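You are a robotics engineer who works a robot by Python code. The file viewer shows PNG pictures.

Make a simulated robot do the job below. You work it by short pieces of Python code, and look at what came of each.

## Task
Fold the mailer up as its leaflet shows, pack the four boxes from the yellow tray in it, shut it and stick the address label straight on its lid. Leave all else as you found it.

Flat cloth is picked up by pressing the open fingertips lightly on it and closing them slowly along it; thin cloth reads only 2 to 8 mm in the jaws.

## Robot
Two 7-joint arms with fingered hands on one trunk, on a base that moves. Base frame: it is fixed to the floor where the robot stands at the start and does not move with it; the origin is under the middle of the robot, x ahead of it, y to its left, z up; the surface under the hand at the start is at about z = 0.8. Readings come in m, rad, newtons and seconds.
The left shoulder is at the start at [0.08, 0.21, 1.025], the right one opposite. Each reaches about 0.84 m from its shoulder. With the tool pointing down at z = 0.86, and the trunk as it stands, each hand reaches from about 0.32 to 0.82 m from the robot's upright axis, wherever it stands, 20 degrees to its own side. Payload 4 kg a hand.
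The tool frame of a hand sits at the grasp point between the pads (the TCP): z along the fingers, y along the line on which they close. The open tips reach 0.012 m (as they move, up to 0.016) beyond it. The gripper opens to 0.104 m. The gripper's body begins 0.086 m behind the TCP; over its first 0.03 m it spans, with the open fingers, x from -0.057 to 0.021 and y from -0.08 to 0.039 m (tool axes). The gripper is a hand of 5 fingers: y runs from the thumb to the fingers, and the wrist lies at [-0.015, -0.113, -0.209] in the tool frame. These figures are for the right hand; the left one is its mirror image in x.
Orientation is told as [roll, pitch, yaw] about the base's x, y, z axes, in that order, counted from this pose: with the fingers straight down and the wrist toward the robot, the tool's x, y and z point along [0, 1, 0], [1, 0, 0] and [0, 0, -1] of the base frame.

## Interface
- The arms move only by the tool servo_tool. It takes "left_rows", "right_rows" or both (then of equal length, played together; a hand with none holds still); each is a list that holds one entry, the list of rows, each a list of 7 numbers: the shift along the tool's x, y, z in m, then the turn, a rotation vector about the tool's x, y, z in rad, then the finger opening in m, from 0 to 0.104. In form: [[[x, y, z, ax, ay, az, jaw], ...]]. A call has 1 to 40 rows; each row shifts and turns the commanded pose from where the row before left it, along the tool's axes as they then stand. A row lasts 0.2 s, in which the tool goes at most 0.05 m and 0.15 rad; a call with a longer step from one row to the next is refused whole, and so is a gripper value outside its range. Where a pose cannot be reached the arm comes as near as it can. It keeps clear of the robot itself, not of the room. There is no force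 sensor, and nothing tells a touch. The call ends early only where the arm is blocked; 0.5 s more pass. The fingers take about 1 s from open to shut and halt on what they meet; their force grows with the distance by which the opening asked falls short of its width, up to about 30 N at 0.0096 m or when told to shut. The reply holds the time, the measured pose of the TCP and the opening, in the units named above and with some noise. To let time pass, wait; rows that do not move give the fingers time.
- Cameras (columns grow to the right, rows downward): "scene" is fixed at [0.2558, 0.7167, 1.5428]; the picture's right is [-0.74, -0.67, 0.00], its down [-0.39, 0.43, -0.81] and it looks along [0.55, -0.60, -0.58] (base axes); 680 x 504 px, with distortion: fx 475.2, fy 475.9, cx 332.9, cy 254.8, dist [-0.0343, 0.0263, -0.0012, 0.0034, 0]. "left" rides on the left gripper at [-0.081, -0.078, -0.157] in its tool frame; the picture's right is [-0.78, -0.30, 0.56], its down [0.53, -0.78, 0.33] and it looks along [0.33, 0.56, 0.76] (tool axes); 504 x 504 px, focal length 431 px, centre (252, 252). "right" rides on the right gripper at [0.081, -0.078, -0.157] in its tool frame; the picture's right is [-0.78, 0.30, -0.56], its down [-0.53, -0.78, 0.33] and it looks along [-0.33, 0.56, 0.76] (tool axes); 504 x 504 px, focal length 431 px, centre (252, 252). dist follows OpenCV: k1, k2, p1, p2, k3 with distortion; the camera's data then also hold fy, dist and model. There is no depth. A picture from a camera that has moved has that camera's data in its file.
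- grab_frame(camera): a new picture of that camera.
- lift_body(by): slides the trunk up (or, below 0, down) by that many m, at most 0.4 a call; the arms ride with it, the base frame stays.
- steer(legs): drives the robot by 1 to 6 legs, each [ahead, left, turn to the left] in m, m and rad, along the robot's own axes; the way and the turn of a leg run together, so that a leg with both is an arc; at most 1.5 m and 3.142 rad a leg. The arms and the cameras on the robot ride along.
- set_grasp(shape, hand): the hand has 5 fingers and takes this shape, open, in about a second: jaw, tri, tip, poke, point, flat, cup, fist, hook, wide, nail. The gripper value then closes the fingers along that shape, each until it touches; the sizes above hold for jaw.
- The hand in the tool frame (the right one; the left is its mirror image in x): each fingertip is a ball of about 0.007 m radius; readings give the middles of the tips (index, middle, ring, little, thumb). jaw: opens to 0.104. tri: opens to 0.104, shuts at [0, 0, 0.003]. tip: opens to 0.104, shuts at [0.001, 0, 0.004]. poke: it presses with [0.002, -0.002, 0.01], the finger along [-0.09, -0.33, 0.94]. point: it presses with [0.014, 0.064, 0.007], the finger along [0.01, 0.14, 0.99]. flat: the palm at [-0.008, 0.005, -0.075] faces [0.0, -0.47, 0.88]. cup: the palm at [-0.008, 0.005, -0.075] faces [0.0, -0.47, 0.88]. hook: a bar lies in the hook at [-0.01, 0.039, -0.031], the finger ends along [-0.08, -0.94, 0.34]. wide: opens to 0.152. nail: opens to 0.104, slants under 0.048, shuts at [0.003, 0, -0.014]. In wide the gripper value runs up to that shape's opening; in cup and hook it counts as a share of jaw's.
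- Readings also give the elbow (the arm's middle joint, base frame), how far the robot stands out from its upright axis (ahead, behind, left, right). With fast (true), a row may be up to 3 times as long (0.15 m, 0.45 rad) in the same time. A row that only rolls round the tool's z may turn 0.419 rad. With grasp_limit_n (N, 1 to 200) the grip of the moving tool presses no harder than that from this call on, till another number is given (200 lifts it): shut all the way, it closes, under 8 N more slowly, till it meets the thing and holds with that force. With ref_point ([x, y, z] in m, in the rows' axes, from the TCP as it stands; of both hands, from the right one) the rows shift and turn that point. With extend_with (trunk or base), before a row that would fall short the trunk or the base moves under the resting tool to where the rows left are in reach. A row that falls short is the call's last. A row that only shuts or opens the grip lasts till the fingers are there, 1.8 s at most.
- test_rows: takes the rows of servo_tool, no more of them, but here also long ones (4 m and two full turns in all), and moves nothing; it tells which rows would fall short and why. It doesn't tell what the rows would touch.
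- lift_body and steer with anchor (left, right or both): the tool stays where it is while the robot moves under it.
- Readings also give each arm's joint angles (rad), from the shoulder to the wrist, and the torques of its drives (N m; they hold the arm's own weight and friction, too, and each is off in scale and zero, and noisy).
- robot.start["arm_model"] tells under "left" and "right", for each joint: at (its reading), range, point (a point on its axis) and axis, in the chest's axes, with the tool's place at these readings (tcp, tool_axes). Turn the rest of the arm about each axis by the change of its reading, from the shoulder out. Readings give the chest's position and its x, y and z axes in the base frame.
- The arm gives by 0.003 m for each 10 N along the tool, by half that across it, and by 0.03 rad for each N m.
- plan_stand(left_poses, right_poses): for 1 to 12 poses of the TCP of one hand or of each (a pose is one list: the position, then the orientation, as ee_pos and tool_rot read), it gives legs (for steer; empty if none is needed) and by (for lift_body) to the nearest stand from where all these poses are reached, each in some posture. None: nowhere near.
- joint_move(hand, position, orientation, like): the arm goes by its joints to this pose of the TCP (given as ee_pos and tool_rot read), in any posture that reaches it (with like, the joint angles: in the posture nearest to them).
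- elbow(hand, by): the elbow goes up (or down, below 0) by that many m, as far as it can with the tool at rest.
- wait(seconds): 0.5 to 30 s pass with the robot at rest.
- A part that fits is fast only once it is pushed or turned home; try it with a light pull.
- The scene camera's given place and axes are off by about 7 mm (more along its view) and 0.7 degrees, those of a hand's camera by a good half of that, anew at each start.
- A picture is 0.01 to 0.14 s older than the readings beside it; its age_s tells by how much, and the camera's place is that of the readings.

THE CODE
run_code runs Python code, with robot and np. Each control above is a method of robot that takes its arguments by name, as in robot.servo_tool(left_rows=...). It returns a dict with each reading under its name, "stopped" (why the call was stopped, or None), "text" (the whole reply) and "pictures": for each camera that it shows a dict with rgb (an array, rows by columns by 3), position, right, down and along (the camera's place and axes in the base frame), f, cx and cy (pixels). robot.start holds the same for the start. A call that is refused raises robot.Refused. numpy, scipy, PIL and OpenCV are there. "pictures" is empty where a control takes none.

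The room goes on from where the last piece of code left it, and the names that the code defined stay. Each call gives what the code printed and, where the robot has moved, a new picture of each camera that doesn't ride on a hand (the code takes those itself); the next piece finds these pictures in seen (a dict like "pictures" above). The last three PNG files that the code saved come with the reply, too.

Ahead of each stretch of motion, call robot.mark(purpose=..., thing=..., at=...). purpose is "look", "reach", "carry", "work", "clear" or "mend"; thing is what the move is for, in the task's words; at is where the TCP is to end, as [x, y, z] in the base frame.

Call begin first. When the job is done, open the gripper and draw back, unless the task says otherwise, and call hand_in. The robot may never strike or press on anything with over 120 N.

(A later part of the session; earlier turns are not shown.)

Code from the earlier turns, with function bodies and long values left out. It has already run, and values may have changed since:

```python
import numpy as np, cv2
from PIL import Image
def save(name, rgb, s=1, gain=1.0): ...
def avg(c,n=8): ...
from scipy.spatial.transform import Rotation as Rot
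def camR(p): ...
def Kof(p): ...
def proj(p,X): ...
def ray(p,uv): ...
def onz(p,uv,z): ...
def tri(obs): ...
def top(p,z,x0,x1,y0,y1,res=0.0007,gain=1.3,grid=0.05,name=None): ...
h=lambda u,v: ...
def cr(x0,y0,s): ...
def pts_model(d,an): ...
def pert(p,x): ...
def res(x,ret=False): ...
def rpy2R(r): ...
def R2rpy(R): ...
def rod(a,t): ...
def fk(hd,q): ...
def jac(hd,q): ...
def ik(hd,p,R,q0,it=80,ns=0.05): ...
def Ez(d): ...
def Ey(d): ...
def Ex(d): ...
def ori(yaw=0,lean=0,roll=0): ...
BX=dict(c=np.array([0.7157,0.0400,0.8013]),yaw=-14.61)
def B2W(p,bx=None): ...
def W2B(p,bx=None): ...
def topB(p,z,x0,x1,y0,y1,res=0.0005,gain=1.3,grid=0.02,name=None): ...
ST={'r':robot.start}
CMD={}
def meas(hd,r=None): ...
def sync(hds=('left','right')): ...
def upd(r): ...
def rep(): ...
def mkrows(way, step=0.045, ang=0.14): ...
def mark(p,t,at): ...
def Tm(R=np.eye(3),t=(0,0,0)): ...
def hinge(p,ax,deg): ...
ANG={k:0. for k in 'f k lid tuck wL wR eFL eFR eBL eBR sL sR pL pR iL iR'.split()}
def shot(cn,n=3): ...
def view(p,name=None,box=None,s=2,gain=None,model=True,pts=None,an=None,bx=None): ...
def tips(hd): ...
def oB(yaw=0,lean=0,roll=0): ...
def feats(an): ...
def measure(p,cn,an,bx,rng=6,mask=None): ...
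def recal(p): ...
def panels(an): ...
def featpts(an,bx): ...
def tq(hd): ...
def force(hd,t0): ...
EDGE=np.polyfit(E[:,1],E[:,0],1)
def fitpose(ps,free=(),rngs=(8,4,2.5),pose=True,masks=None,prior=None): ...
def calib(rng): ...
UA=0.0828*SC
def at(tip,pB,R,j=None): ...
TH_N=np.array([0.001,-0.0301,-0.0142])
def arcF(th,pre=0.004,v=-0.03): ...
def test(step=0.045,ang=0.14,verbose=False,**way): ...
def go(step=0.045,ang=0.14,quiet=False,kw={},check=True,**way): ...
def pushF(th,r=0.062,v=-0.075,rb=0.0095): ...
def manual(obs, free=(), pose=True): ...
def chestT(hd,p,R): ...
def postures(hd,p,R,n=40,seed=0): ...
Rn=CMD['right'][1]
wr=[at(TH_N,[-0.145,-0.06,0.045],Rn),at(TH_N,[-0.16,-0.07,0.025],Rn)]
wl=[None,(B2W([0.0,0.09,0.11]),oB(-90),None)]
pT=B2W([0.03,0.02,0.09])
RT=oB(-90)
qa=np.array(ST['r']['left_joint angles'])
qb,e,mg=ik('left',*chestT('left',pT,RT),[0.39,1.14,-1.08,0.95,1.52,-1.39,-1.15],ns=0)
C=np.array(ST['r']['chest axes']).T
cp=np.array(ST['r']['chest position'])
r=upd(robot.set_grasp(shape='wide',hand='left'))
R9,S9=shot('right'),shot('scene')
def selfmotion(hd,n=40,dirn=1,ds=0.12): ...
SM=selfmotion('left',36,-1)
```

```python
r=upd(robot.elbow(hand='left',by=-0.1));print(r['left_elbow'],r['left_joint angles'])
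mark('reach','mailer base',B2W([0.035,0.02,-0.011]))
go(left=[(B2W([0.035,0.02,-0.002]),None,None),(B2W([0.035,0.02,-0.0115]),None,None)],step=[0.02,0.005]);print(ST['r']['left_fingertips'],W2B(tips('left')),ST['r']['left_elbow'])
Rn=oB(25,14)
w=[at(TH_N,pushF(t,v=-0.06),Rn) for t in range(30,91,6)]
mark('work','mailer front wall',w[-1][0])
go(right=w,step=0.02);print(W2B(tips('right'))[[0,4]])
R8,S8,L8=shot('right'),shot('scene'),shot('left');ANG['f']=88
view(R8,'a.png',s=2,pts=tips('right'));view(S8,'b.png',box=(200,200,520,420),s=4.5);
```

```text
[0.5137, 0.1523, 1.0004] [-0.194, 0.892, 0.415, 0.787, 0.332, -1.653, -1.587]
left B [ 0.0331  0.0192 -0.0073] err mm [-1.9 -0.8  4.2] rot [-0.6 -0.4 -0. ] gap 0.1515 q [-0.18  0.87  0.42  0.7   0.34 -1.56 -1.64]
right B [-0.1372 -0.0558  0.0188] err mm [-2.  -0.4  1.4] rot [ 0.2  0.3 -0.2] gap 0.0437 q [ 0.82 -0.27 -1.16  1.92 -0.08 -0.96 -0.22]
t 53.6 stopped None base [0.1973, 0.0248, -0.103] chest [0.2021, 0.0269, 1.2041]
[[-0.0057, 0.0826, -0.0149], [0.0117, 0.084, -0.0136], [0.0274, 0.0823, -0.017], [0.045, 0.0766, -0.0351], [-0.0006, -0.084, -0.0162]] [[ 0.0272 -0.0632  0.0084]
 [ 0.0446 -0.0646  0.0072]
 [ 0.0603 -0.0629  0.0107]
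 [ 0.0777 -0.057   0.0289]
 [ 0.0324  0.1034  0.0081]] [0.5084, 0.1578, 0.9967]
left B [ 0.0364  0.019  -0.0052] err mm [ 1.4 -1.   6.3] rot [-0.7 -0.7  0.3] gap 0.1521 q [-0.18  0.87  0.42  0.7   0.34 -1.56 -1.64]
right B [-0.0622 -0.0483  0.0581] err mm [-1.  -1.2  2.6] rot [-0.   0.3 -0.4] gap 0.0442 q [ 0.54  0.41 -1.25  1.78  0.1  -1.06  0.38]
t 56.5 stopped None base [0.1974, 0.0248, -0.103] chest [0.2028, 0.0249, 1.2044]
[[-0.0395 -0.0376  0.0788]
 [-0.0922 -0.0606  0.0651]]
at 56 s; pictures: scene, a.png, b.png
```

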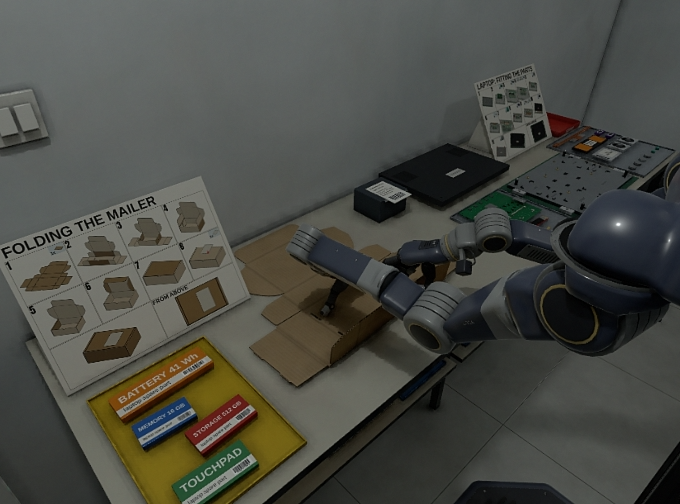

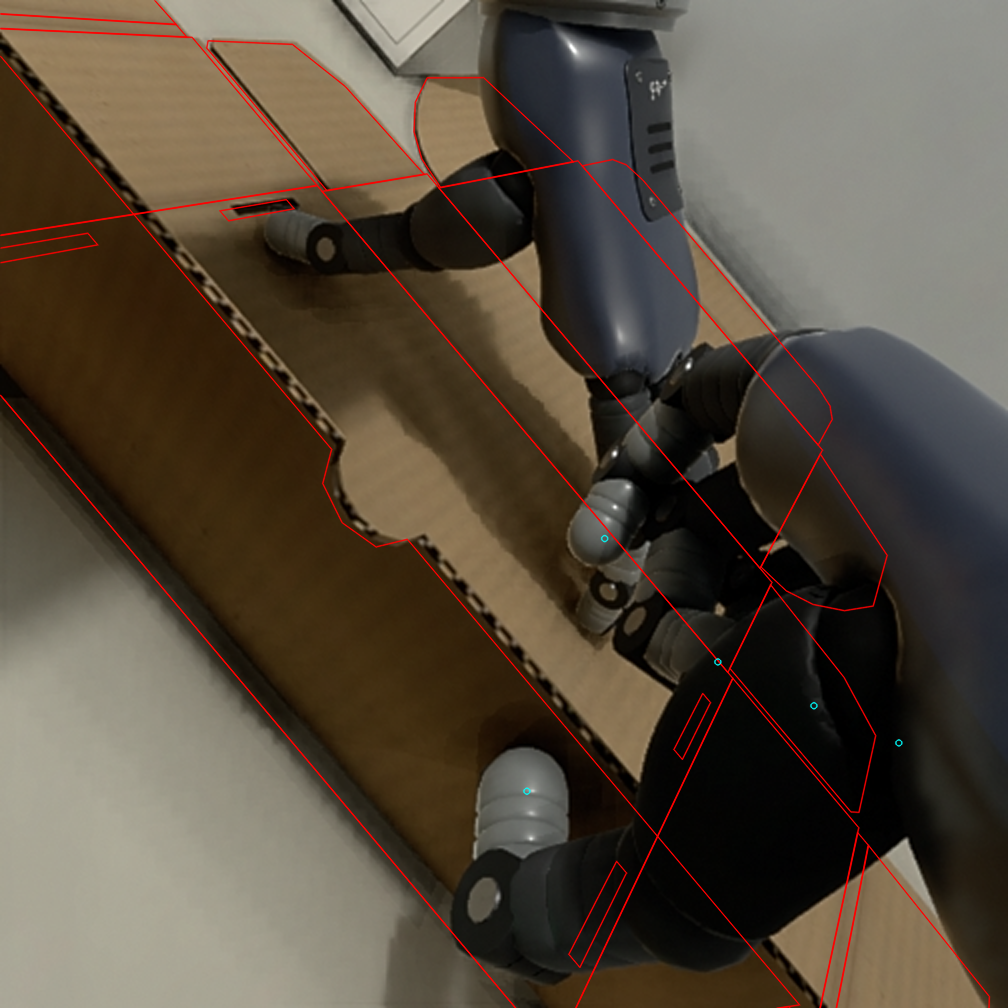

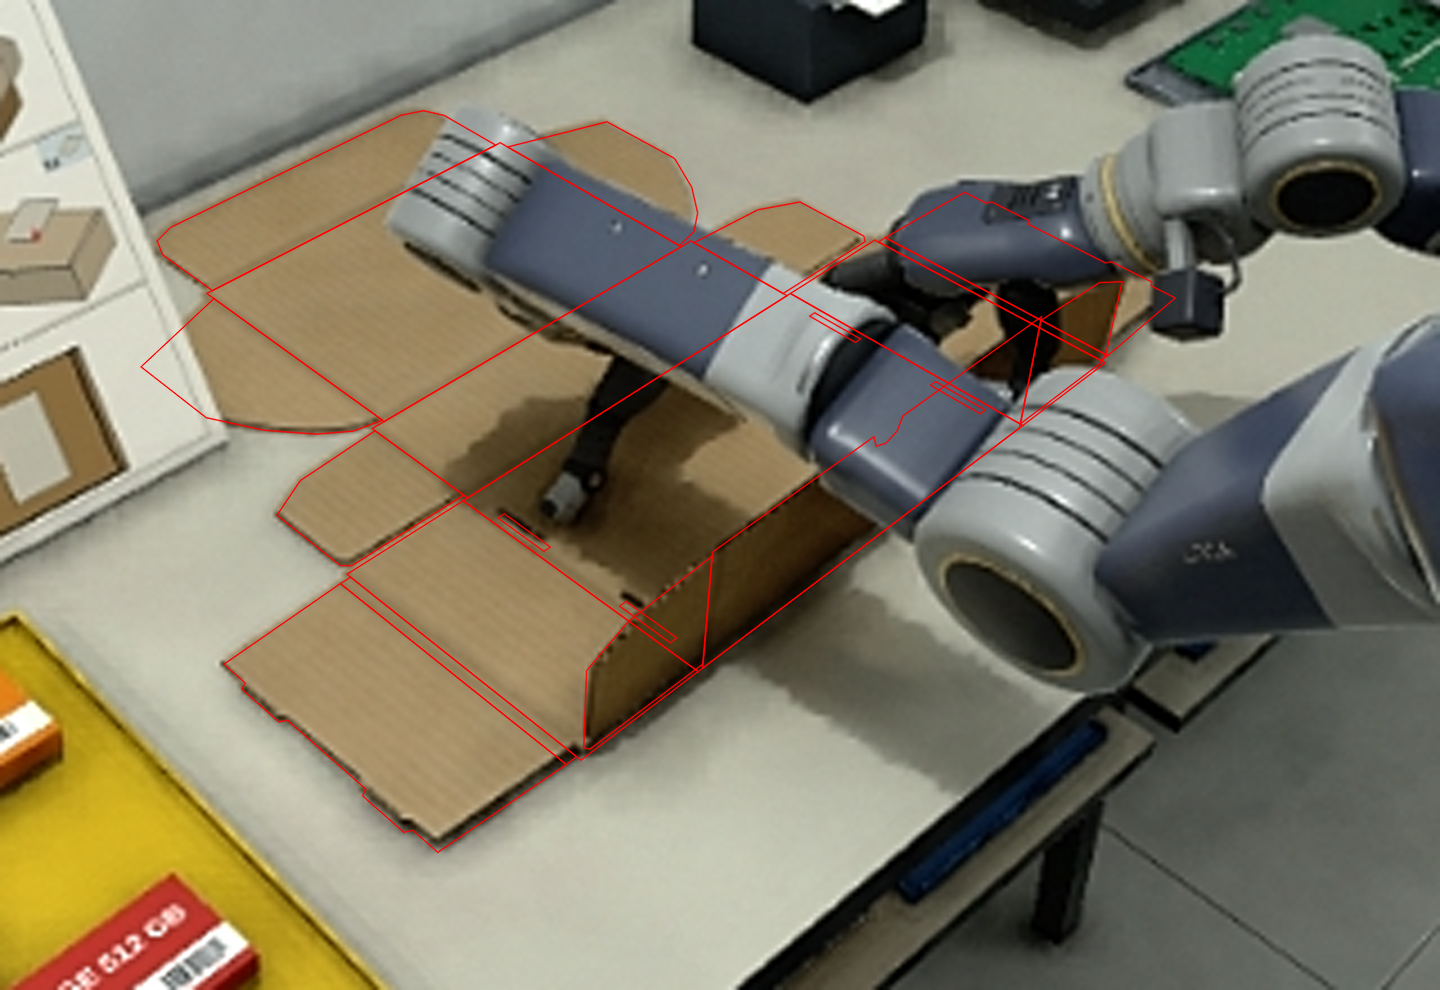

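```python
w=[at(TH_N,pushF(t,r=0.059,v=-0.06),oB(25-8*(t-90)/32,14+12*(t-90)/32)) for t in (98,106,114,122)]
mark('work','mailer front wall',w[-1][0])
go(right=w,step=0.02);print(W2B(tips('right'))[[0,4]])
R8,S8,L8=shot('right'),shot('scene'),shot('left');ANG['f']=121
fitpose([S8,R8],free=('f',),rngs=(10,6,3));fmax=ANG['f']
i1=view(R8,s=1.5,pts=tips('right'))
go(right=[at(TH_N,pushF(t,r=0.060,v=-0.06),CMD['right'][1]) for t in (108,94,80,68)],step=0.02)
R9,S9=shot('right'),shot('scene');ANG['f']=85
Image.fromarray(np.hstack([i1,view(R9,s=1.5,pts=tips('right'))])).save('a.png');view(S9,'b.png',box=(200,200,520,420),s=4.5);
```

```text
left B [ 0.0353  0.0172 -0.0075] err mm [ 0.3 -2.8  4. ] rot [-0.9 -0.5  0.1] gap 0.1519 q [-0.18  0.87  0.42  0.7   0.34 -1.56 -1.64]
right B [-0.0291 -0.0511  0.0586] err mm [-2.7  0.2  3.1] rot [ 0.2  0.4 -0. ] gap 0.0435 q [ 0.55  0.26 -1.22  1.72 -0.23 -0.8   0.54]
t 57.8 stopped None base [0.1973, 0.0248, -0.103] chest [0.2027, 0.0253, 1.2044]
[[-0.0098 -0.0449  0.0841]
 [-0.0609 -0.0604  0.0606]]
fit [280, 125] {'c': array([0.7574, 0.028 , 0.8022]), 'yaw': np.float64(-3.4026771596340715)} {'f': 116.9} rms 0.77
left B [ 0.0322  0.0181 -0.0073] err mm [-0.1 -2.5  4.2] rot [-0.9 -0.5  0.2] gap 0.1511 q [-0.18  0.87  0.42  0.7   0.34 -1.56 -1.64]
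right B [-0.0815 -0.0518  0.0543] err mm [-0.7 -0.4  1.8] rot [-0.   0.2 -0.1] gap 0.0438 q [ 0.76 -0.14 -1.22  1.85 -0.26 -0.71  0.14]
t 59.1 stopped None base [0.1974, 0.0248, -0.103] chest [0.2016, 0.0268, 1.2045]
at 59 s; pictures: scene, a.png, b.png
```

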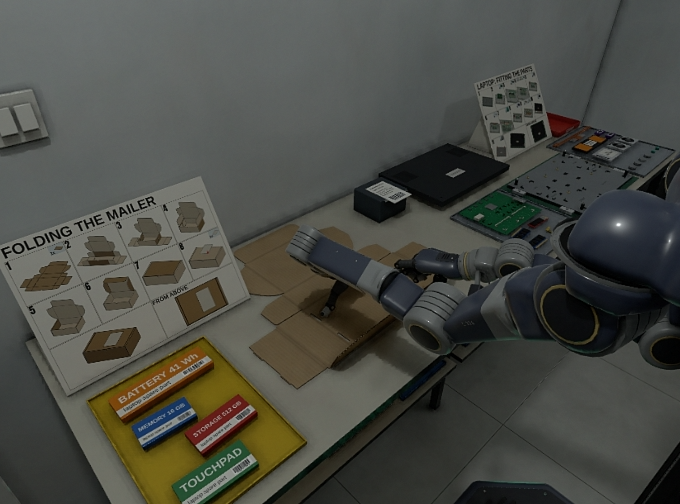

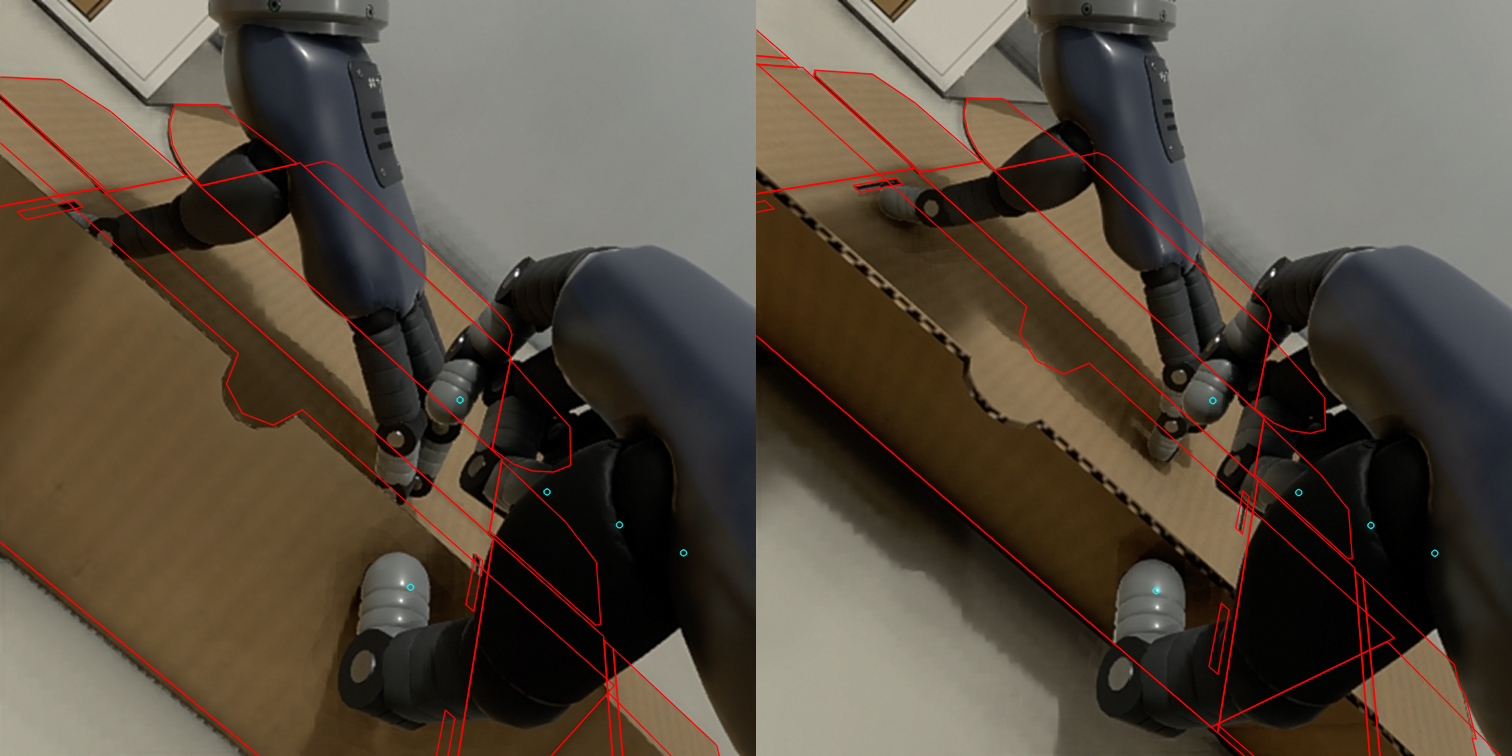

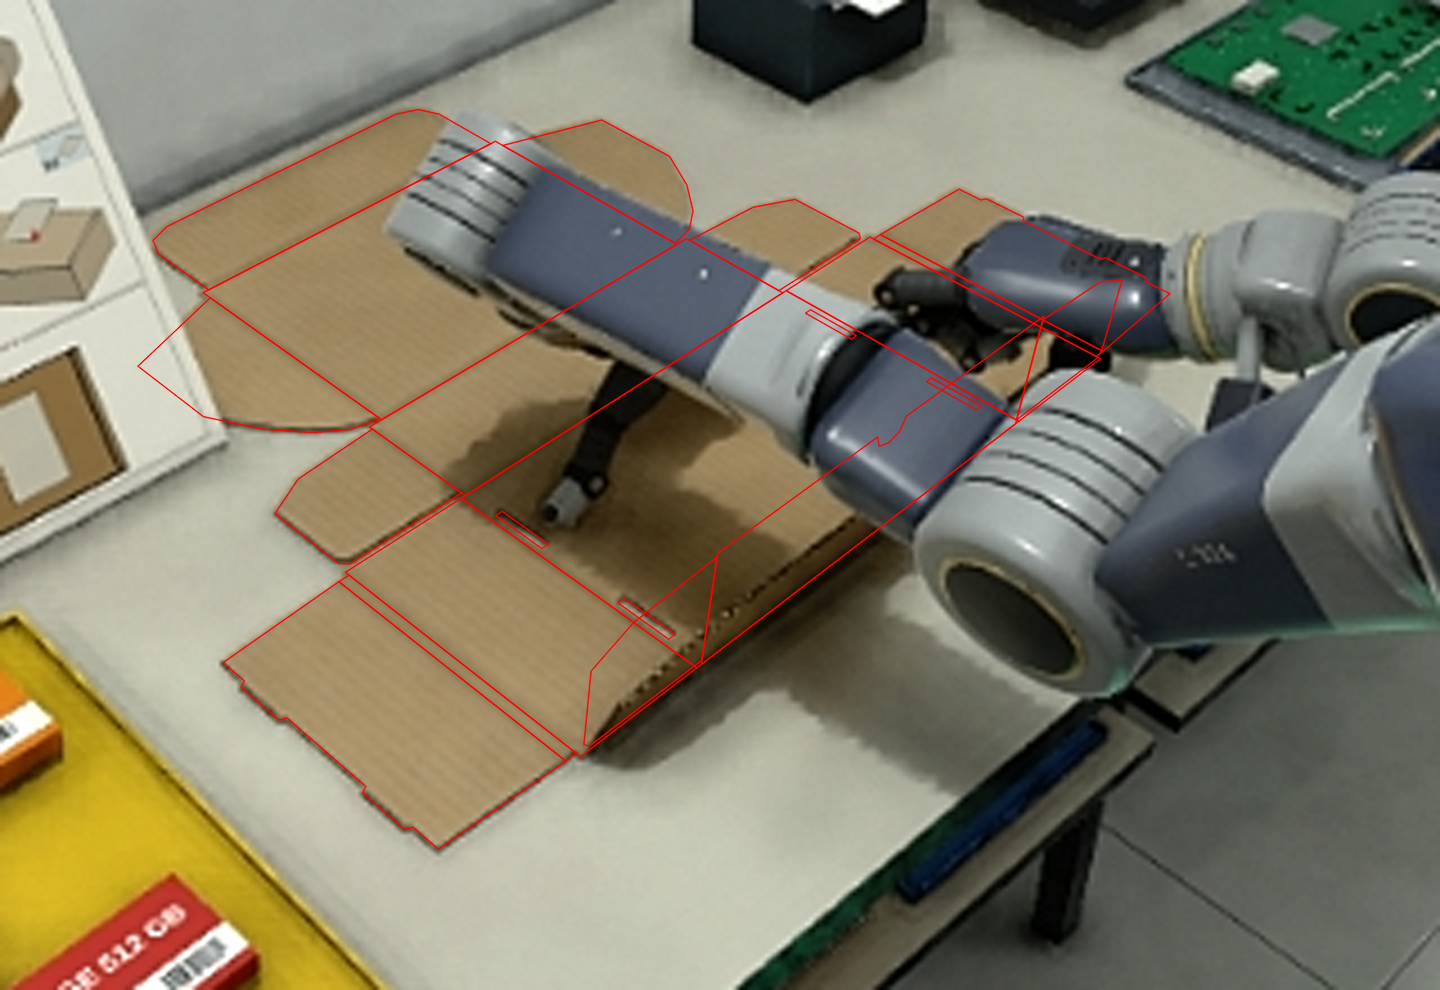

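```python
ANG['f']=66;fitpose([S9,R9],free=('f',),rngs=(10,6,3))
t=np.radians(ANG['f']);T=W2B(tips('right'))[4];print(T,'dist to wall mid',-(T[0]+UA)*np.sin(t)-T[2]*np.cos(t),ST['r']['right_fingertips'][4])
view(R9,'a.png',box=(130,200,430,500),s=4,gain=2);
```

```text
fit [317, 169] {'c': array([0.7564, 0.0279, 0.8022]), 'yaw': np.float64(-3.449937415971955)} {'f': 66.3} rms 0.71
[-0.1131 -0.0602  0.0548] dist to wall mid 0.006736142008118246 [0.0013, -0.0301, -0.0151]
at 59 s; pictures: a.png
```

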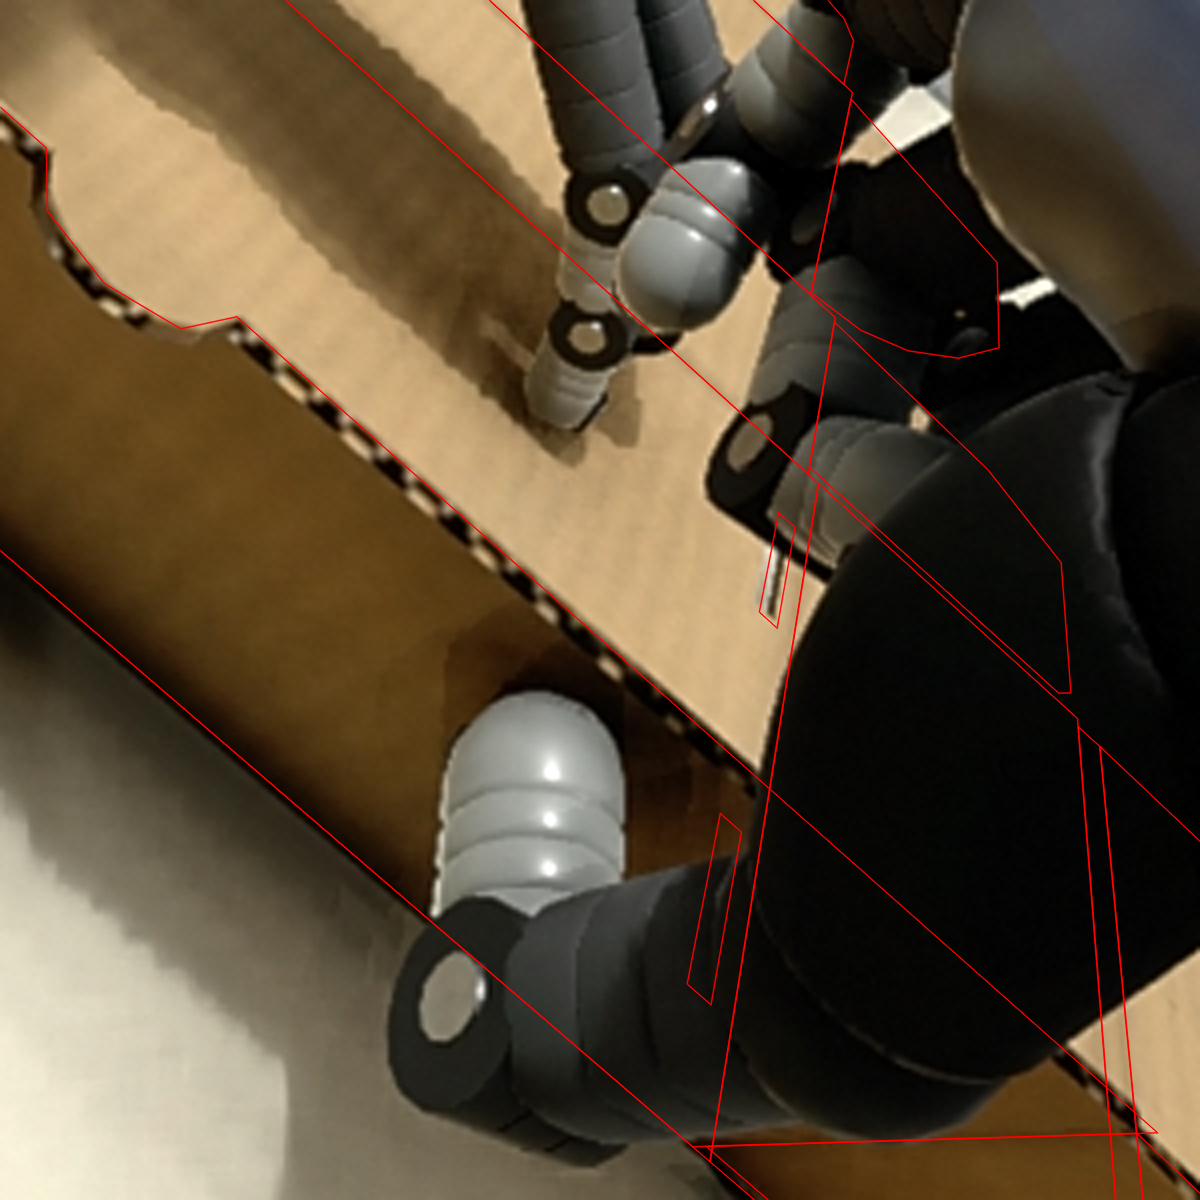

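```python
go(right=[at(TH_N,pushF(t,r=0.060,v=-0.06),CMD['right'][1]) for t in (58,46)],step=0.02)
R9,S9=shot('right'),shot('scene');ANG['f']=60;fitpose([S9,R9],free=('f',),rngs=(14,8,4,3))
t=np.radians(ANG['f']);T=W2B(tips('right'))[4];print(T,'dist to wall mid',-(T[0]+UA)*np.sin(t)-T[2]*np.cos(t))
view(R9,'a.png',s=2);
upd(robot.wait(seconds=3));R9,S9=shot('right'),shot('scene');fitpose([S9,R9],free=('f',),rngs=(6,4,3))
```

```text
left B [ 0.0327  0.0193 -0.007 ] err mm [-0.7 -1.5  4.5] rot [-0.7 -0.4 -0. ] gap 0.1516 q [-0.18  0.87  0.42  0.7   0.34 -1.56 -1.64]
right B [-0.0981 -0.0506  0.0391] err mm [-0.   0.8  2.1] rot [ 0.1  0.2 -0.1] gap 0.0438 q [ 0.67 -0.28 -1.06  1.86 -0.25 -0.62  0.  ]
t 60.6 stopped None base [0.1973, 0.0248, -0.103] chest [0.2017, 0.0268, 1.2045]
fit [311, 171] {'c': array([0.7583, 0.0277, 0.8022]), 'yaw': np.float64(-3.3704257434752516)} {'f': 57.0} rms 0.6
[-0.1326 -0.0588  0.0396] dist to wall mid 0.02113648545265055
fit [313, 173] {'c': array([0.7584, 0.0277, 0.8022]), 'yaw': np.float64(-3.3582117878969795)} {'f': 56.2} rms 0.6
at 64 s; pictures: scene, a.png
```

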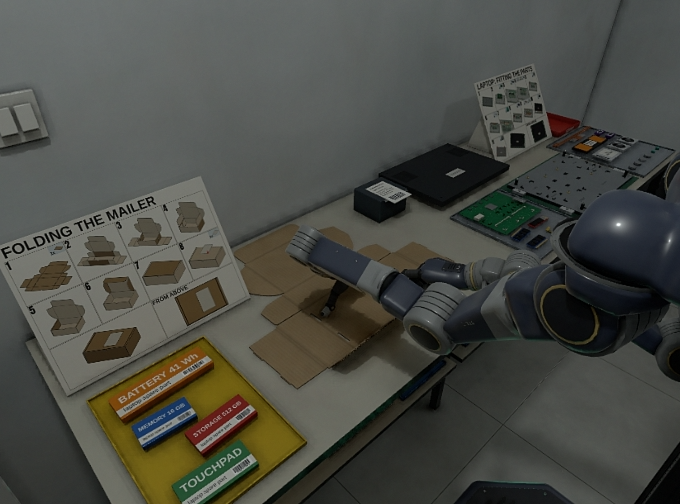

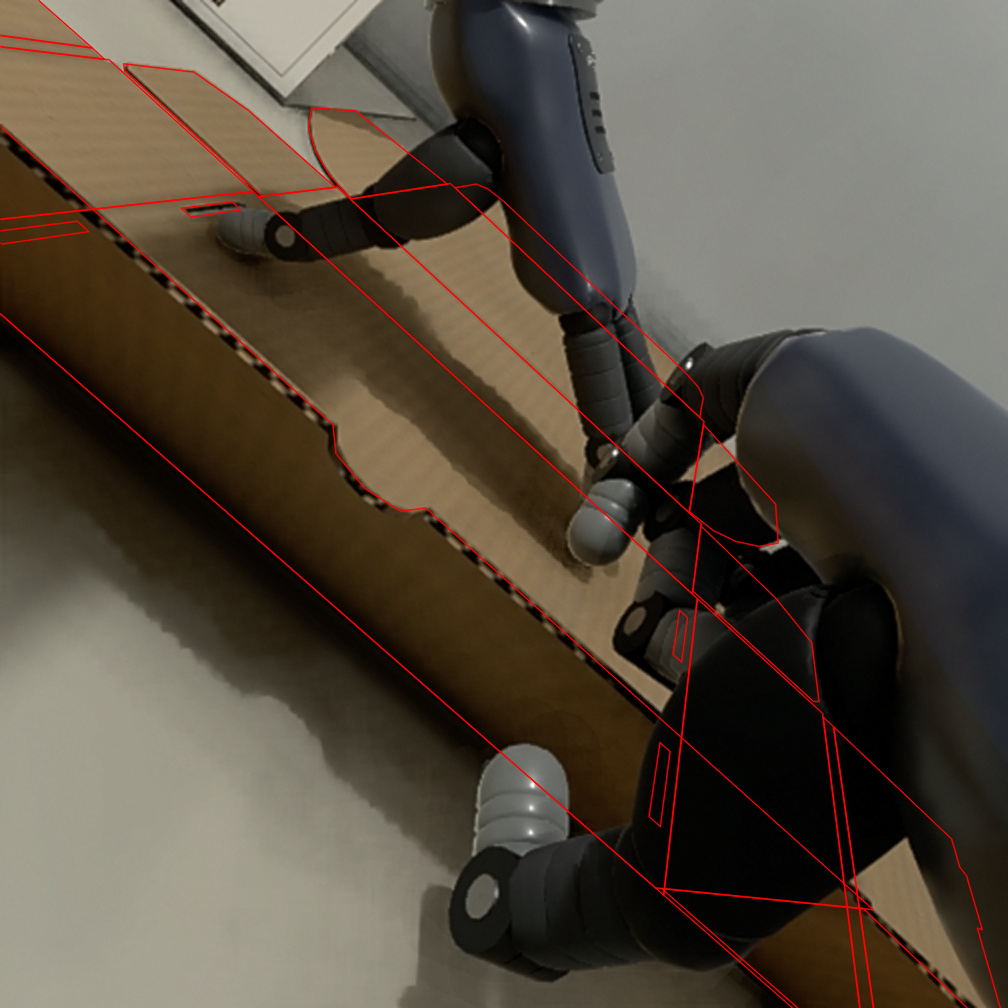

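```python
Rn=oB(6,14)
w=[at(TH_N,pushF(48,r=0.061,v=-0.105),oB(10,20))]+[at(TH_N,pushF(t,r=0.061-0.005*max(0,t-90)/80,v=-0.105),Rn) for t in range(58,169,10)]
mark('work','mailer front wall',w[-1][0])
go(right=w,step=0.025);print(W2B(tips('right'))[[0,4]],ST['r']['right_fingertips'][4]);t1=tq('right')
R8,S8=shot('right'),shot('scene');ANG['f']=165
fitpose([S8,R8],free=('f',),rngs=(10,6,3))
view(R8,'a.png',s=2,pts=tips('right'));view(S8,'b.png',box=(200,200,520,420),s=4.5);
```

```text
left B [ 0.0293  0.0206 -0.0066] err mm [-2.1 -0.3  4.9] rot [-0.8 -0.6  0.4] gap 0.1517 q [-0.18  0.87  0.42  0.69  0.34 -1.55 -1.64]
right B [ 0.0024 -0.1022  0.0293] err mm [-1.3  0.4 14.8] rot [-0.   0.2  0.2] gap 0.0432 q [ 0.46  0.52 -1.18  1.54 -0.06 -1.02  0.72]
t 67.0 stopped None base [0.1972, 0.0248, -0.103] chest [0.1987, 0.0272, 1.2047]
[[ 0.0273 -0.0991  0.0501]
 [-0.0271 -0.1057  0.0383]] [-0.0003, -0.0267, -0.0158]
fit [300, 111] {'c': array([0.7718, 0.0246, 0.8022]), 'yaw': np.float64(-1.6359829357850975)} {'f': 142.0} rms 0.66
at 67 s; pictures: scene, a.png, b.png
```

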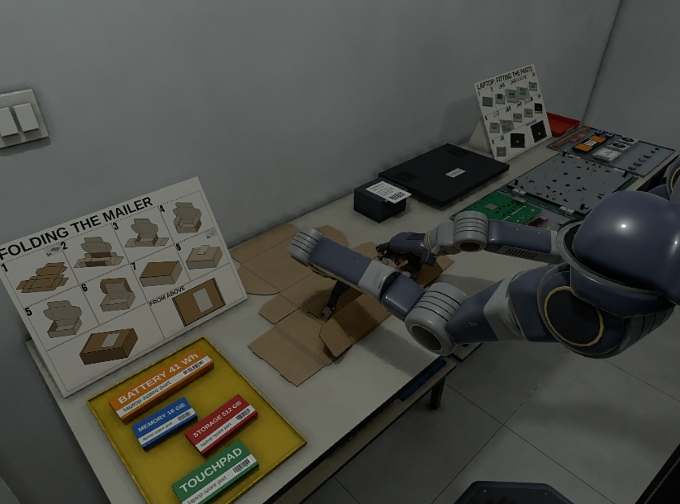

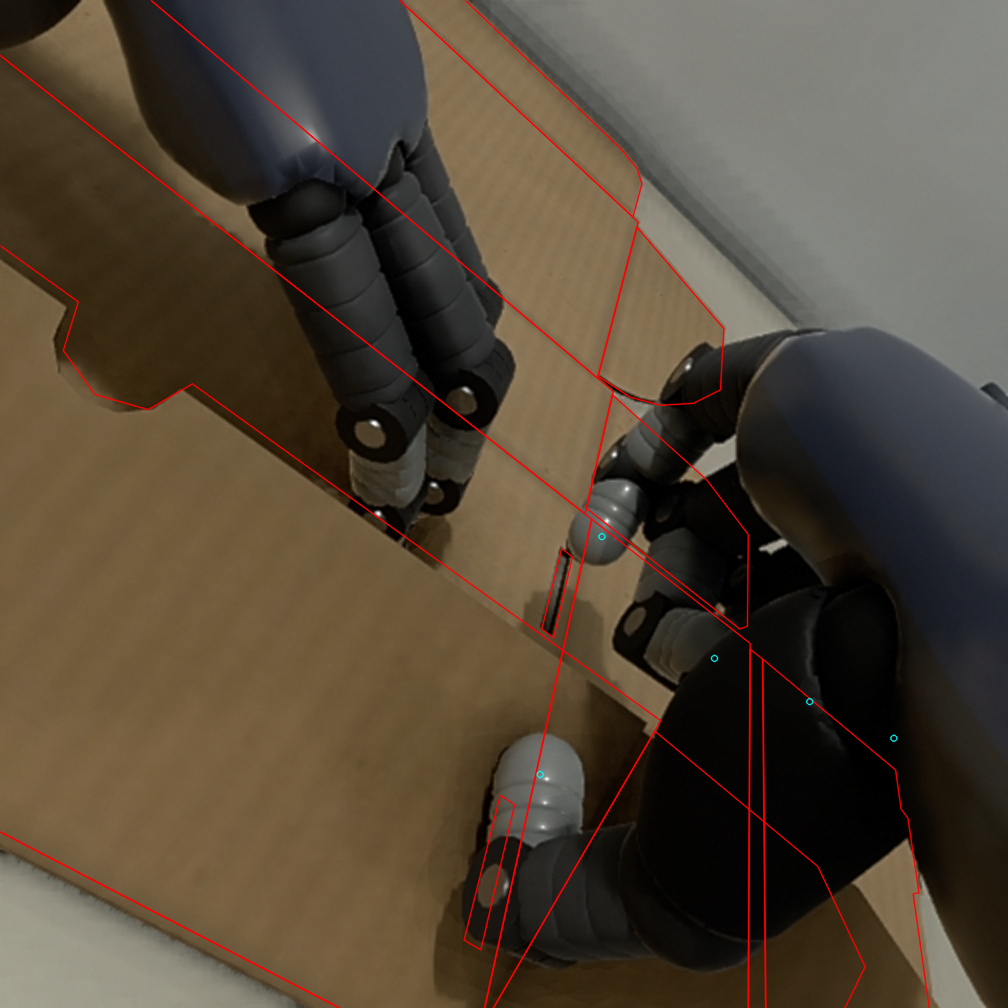

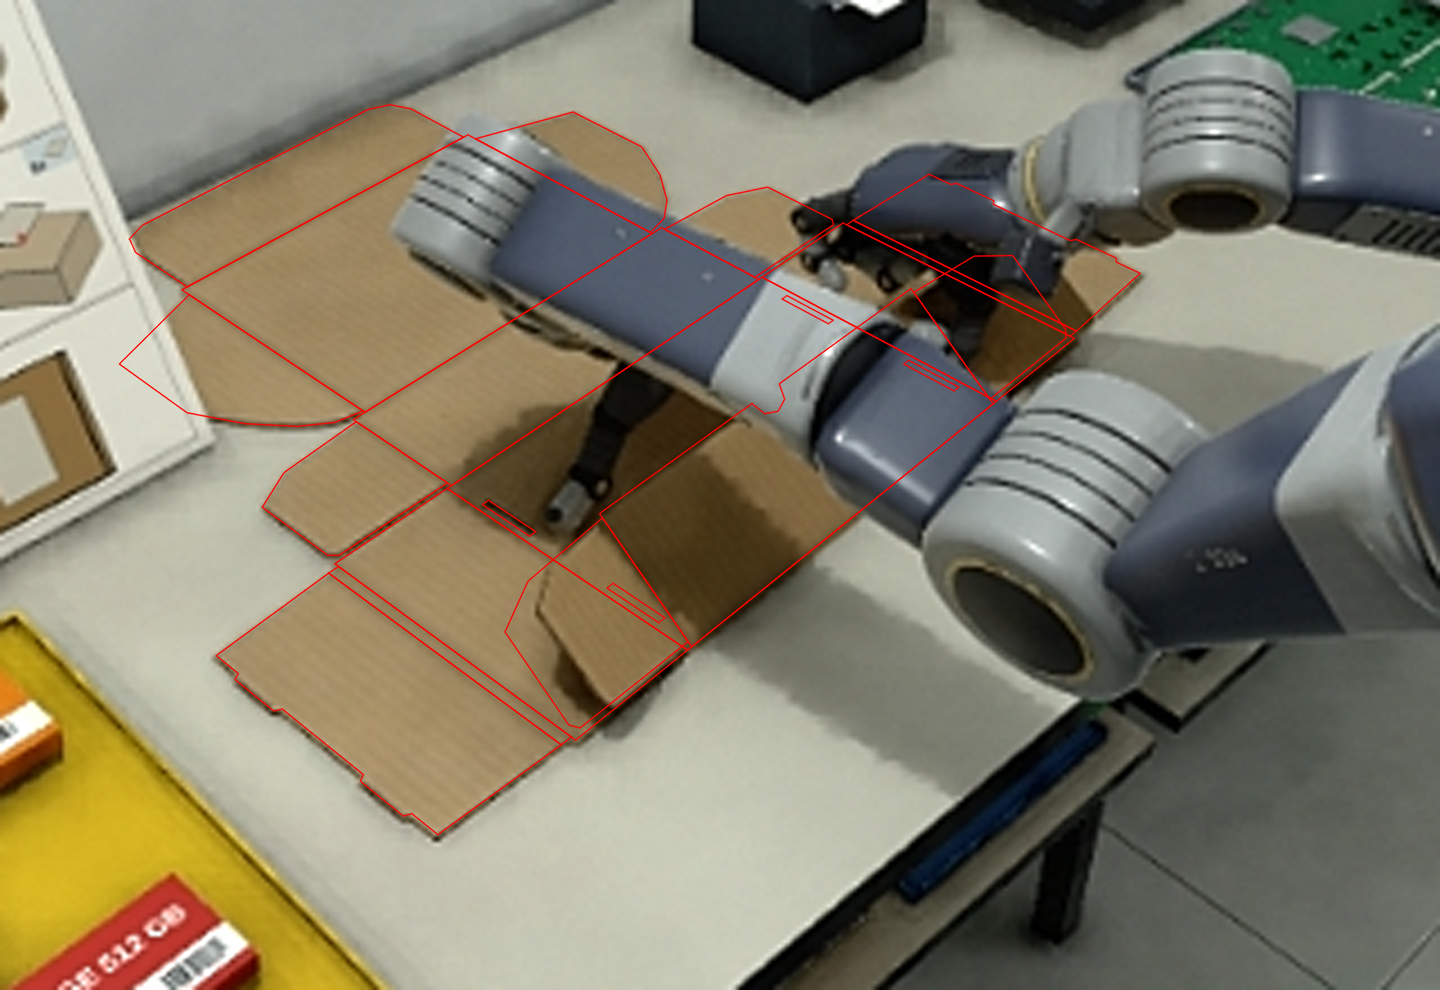

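```python
mark('clear','mailer front wall',at(TH_N,pushF(55,v=-0.1),Rn)[0])
w=[at(TH_N,pushF(t,r=0.060,v=-0.10),Rn) for t in (140,125,108,90,72,56)]
go(right=w,step=0.03);print(W2B(tips('right'))[[0,4]],ST['r']['right_fingertips'][4])
R9,S9,L9=shot('right'),shot('scene'),shot('left');ANG['f']=70
fitpose([S9,R9],free=('f','eFL','eFR'),rngs=(14,10,6,3))
view(R9,'a.png',s=2,pts=tips('right'));view(S9,'b.png',box=(200,200,520,420),s=4.5);view(L9,'c.png');
```

```text
left B [ 0.0174  0.0209 -0.007 ] err mm [-1.1 -1.7  4.5] rot [-0.8 -0.5 -0.1] gap 0.1516 q [-0.18  0.87  0.42  0.71  0.34 -1.57 -1.64]
right B [-0.0904 -0.0985  0.0391] err mm [0.1 0.1 1.2] rot [-0.2  0.4 -0.2] gap 0.0437 q [ 0.72  0.21 -1.33  1.84 -0.23 -1.11  0.56]
t 69.3 stopped None base [0.1973, 0.0248, -0.103] chest [0.2026, 0.0269, 1.2035]
[[-0.0654 -0.0962  0.0598]
 [-0.1228 -0.0994  0.0467]] [0.0014, -0.0296, -0.015]
fit [346, 165] {'c': array([0.7725, 0.0251, 0.8022]), 'yaw': np.float64(-1.664600673382447)} {'f': 70.9, 'eFL': -6.0, 'eFR': 3.9} rms 0.65
at 69 s; pictures: scene, a.png, b.png, c.png
```

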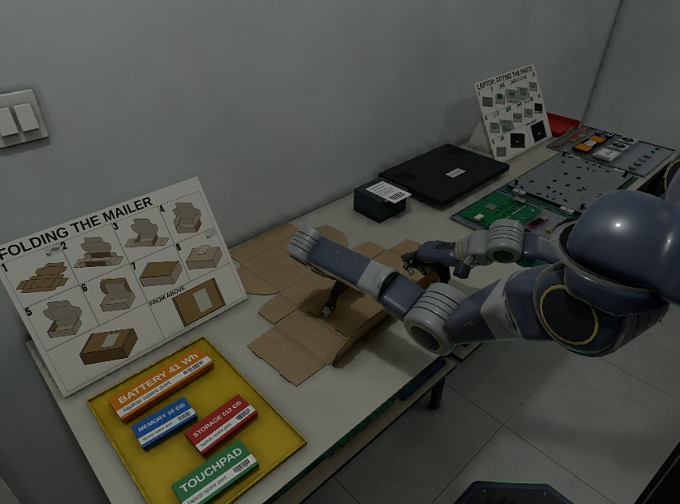

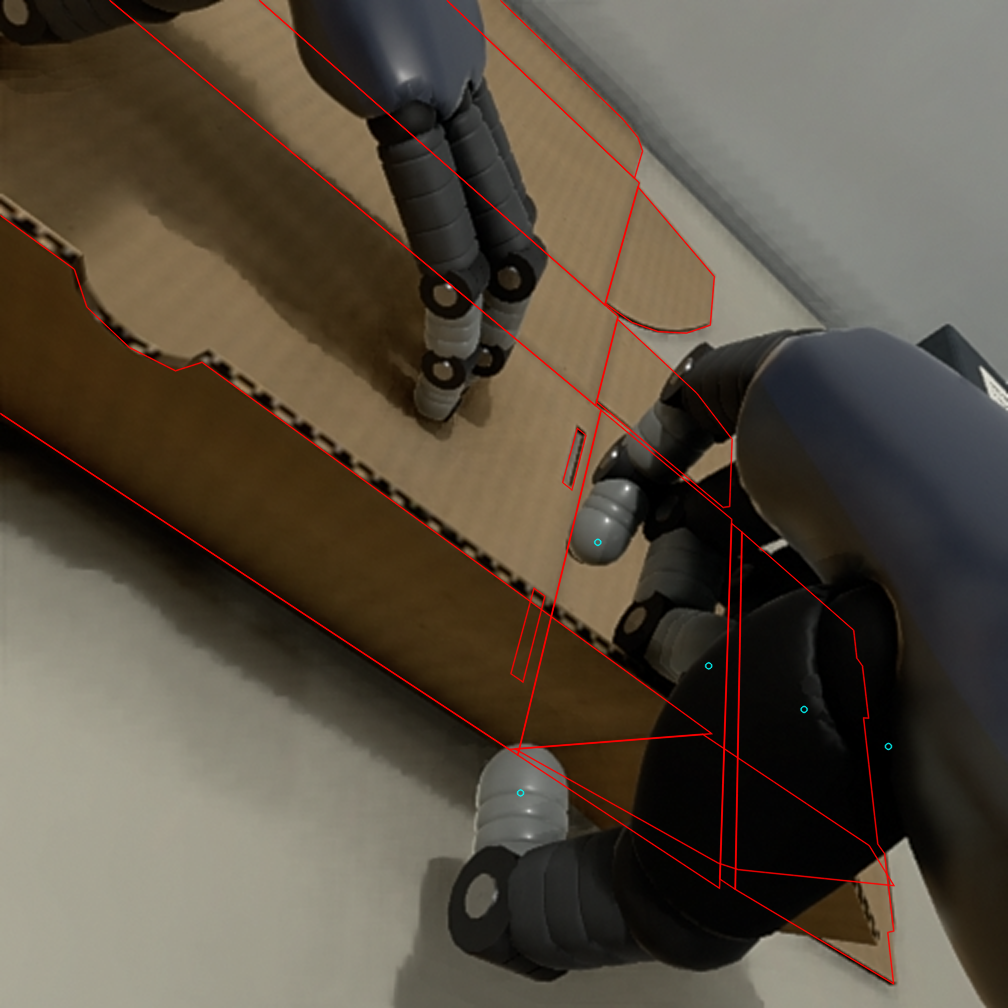

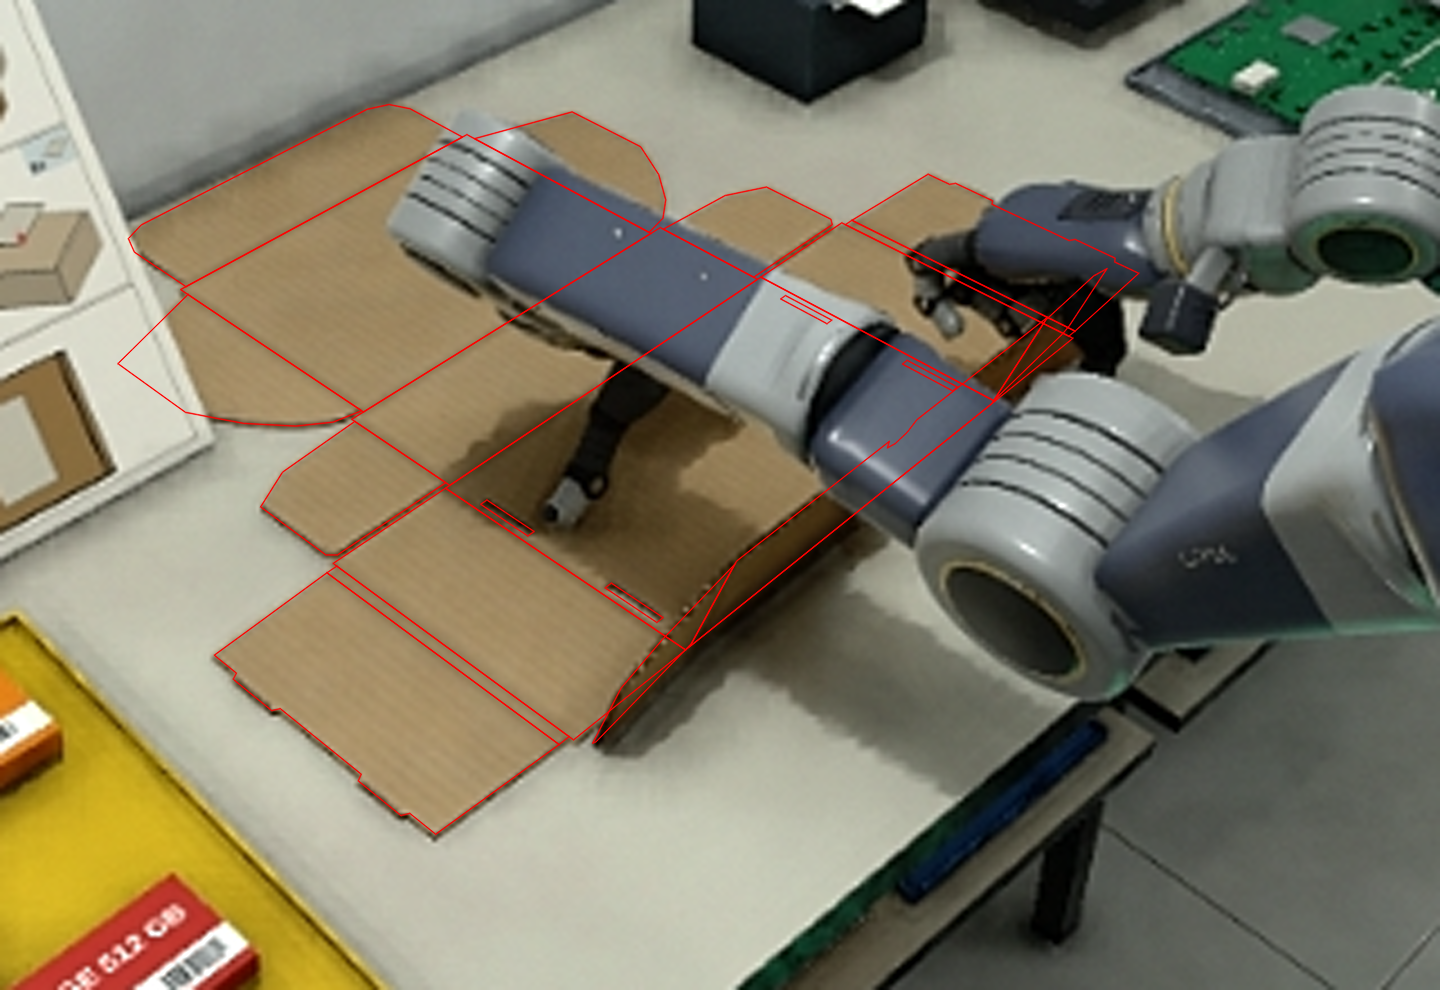

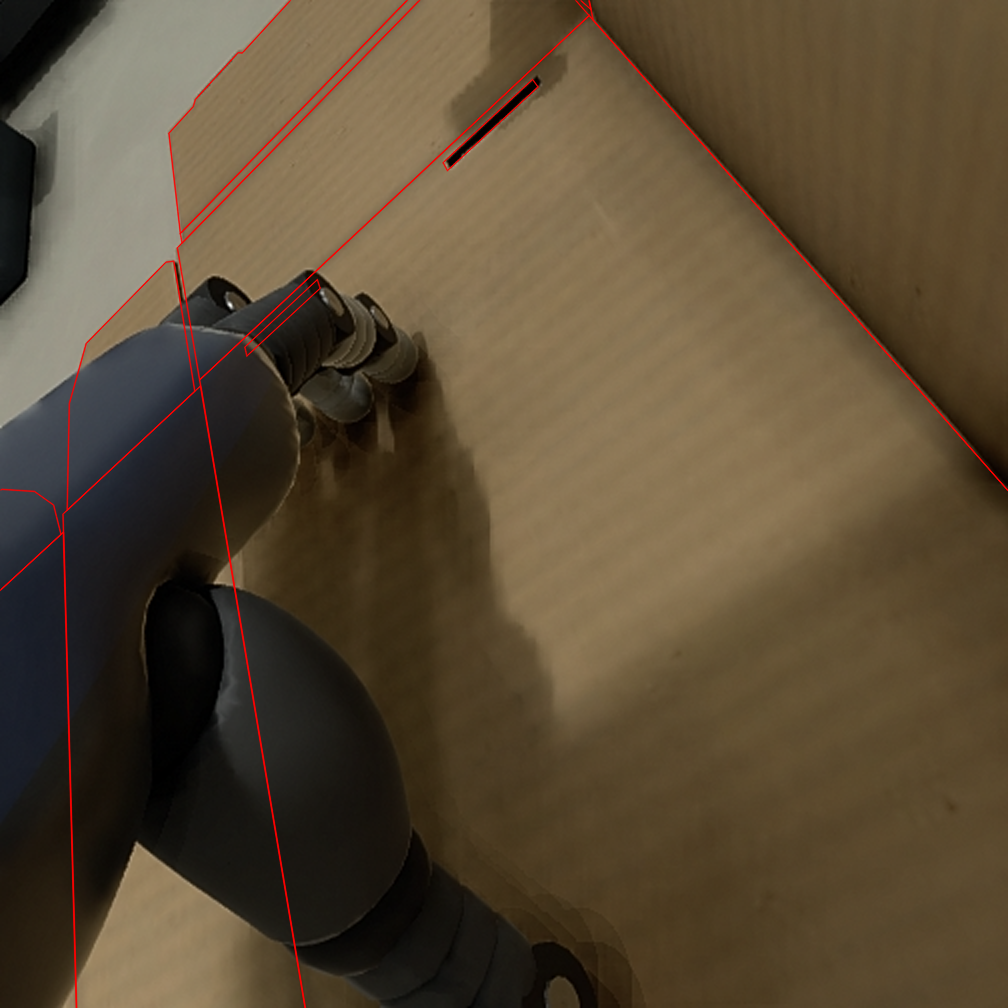

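```python
ANG['eFR']=-6
yc=-0.012;BT=dict(c=np.array([np.polyval(EDGE,yc)+0.044,yc,0.8022]),yaw=-5.0)
pB=W2B(CMD['left'][0]);RB=Ez(-BX['yaw'])@CMD['left'][1]
def mid(t): return dict(c=BX['c']+(BT['c']-BX['c'])*np.array([t[0],t[1],0]),yaw=BX['yaw']+(BT['yaw']-BX['yaw'])*t[1])
m1,m2=mid((0.08,0.3)),mid((0.4,0.8))
wl=[None,(B2W(pB,m1),Ez(m1['yaw'])@RB,None),(B2W(pB,m2),Ez(m2['yaw'])@RB,None),(B2W(pB,BT),Ez(BT['yaw'])@RB,None)]
wr=[(B2W([-0.105,-0.11,0.10]),oB(12,14),None),(B2W([-0.10,-0.19,0.12]),oB(25,14),None),(B2W([0.08,-0.29,0.10],BT),ori(45,13),None),(B2W([0.15,-0.33,0.05],BT),ori(62,13),None)]
mark('work','mailer',wl[-1][0])
go(left=wl,right=wr,step=[0.03,0.02,0.018,0.018])
r=upd(robot.set_grasp(shape='flat',hand='right'));print(r['right_fingertips'],r['right_finger_gap'])
BX.update(BT)
R9,S9,L9=shot('right'),shot('scene'),shot('left')
view(R9,'a.png',s=2,pts=tips('right'));view(S9,'b.png',s=2);view(L9,'c.png');
```

```text
left B [-0.1735 -0.0226 -0.0073] err mm [ 1.1 -0.9  4.2] rot [-0.9 -0.4  0.4] gap 0.1522 q [-0.55  0.26  0.41  1.59  0.56 -1.7  -1.34]
right B [-0.0647 -0.384   0.0514] err mm [-1.6 -3.1  1.4] rot [ 0.2  0.4 -0.4] gap 0.0437 q [ 1.01  0.94 -1.    0.94  1.61 -1.47 -1.48]
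t 75.1 stopped None base [0.1974, 0.0248, -0.103] chest [0.2039, 0.026, 1.2034]
[[0.0109, 0.0927, -0.0207], [-0.0107, 0.1, -0.0135], [-0.033, 0.0936, -0.0188], [-0.0538, 0.0673, -0.0278], [0.0493, 0.0526, -0.0456]] 0.0959
at 76 s; pictures: scene, a.png, b.png, c.png
```

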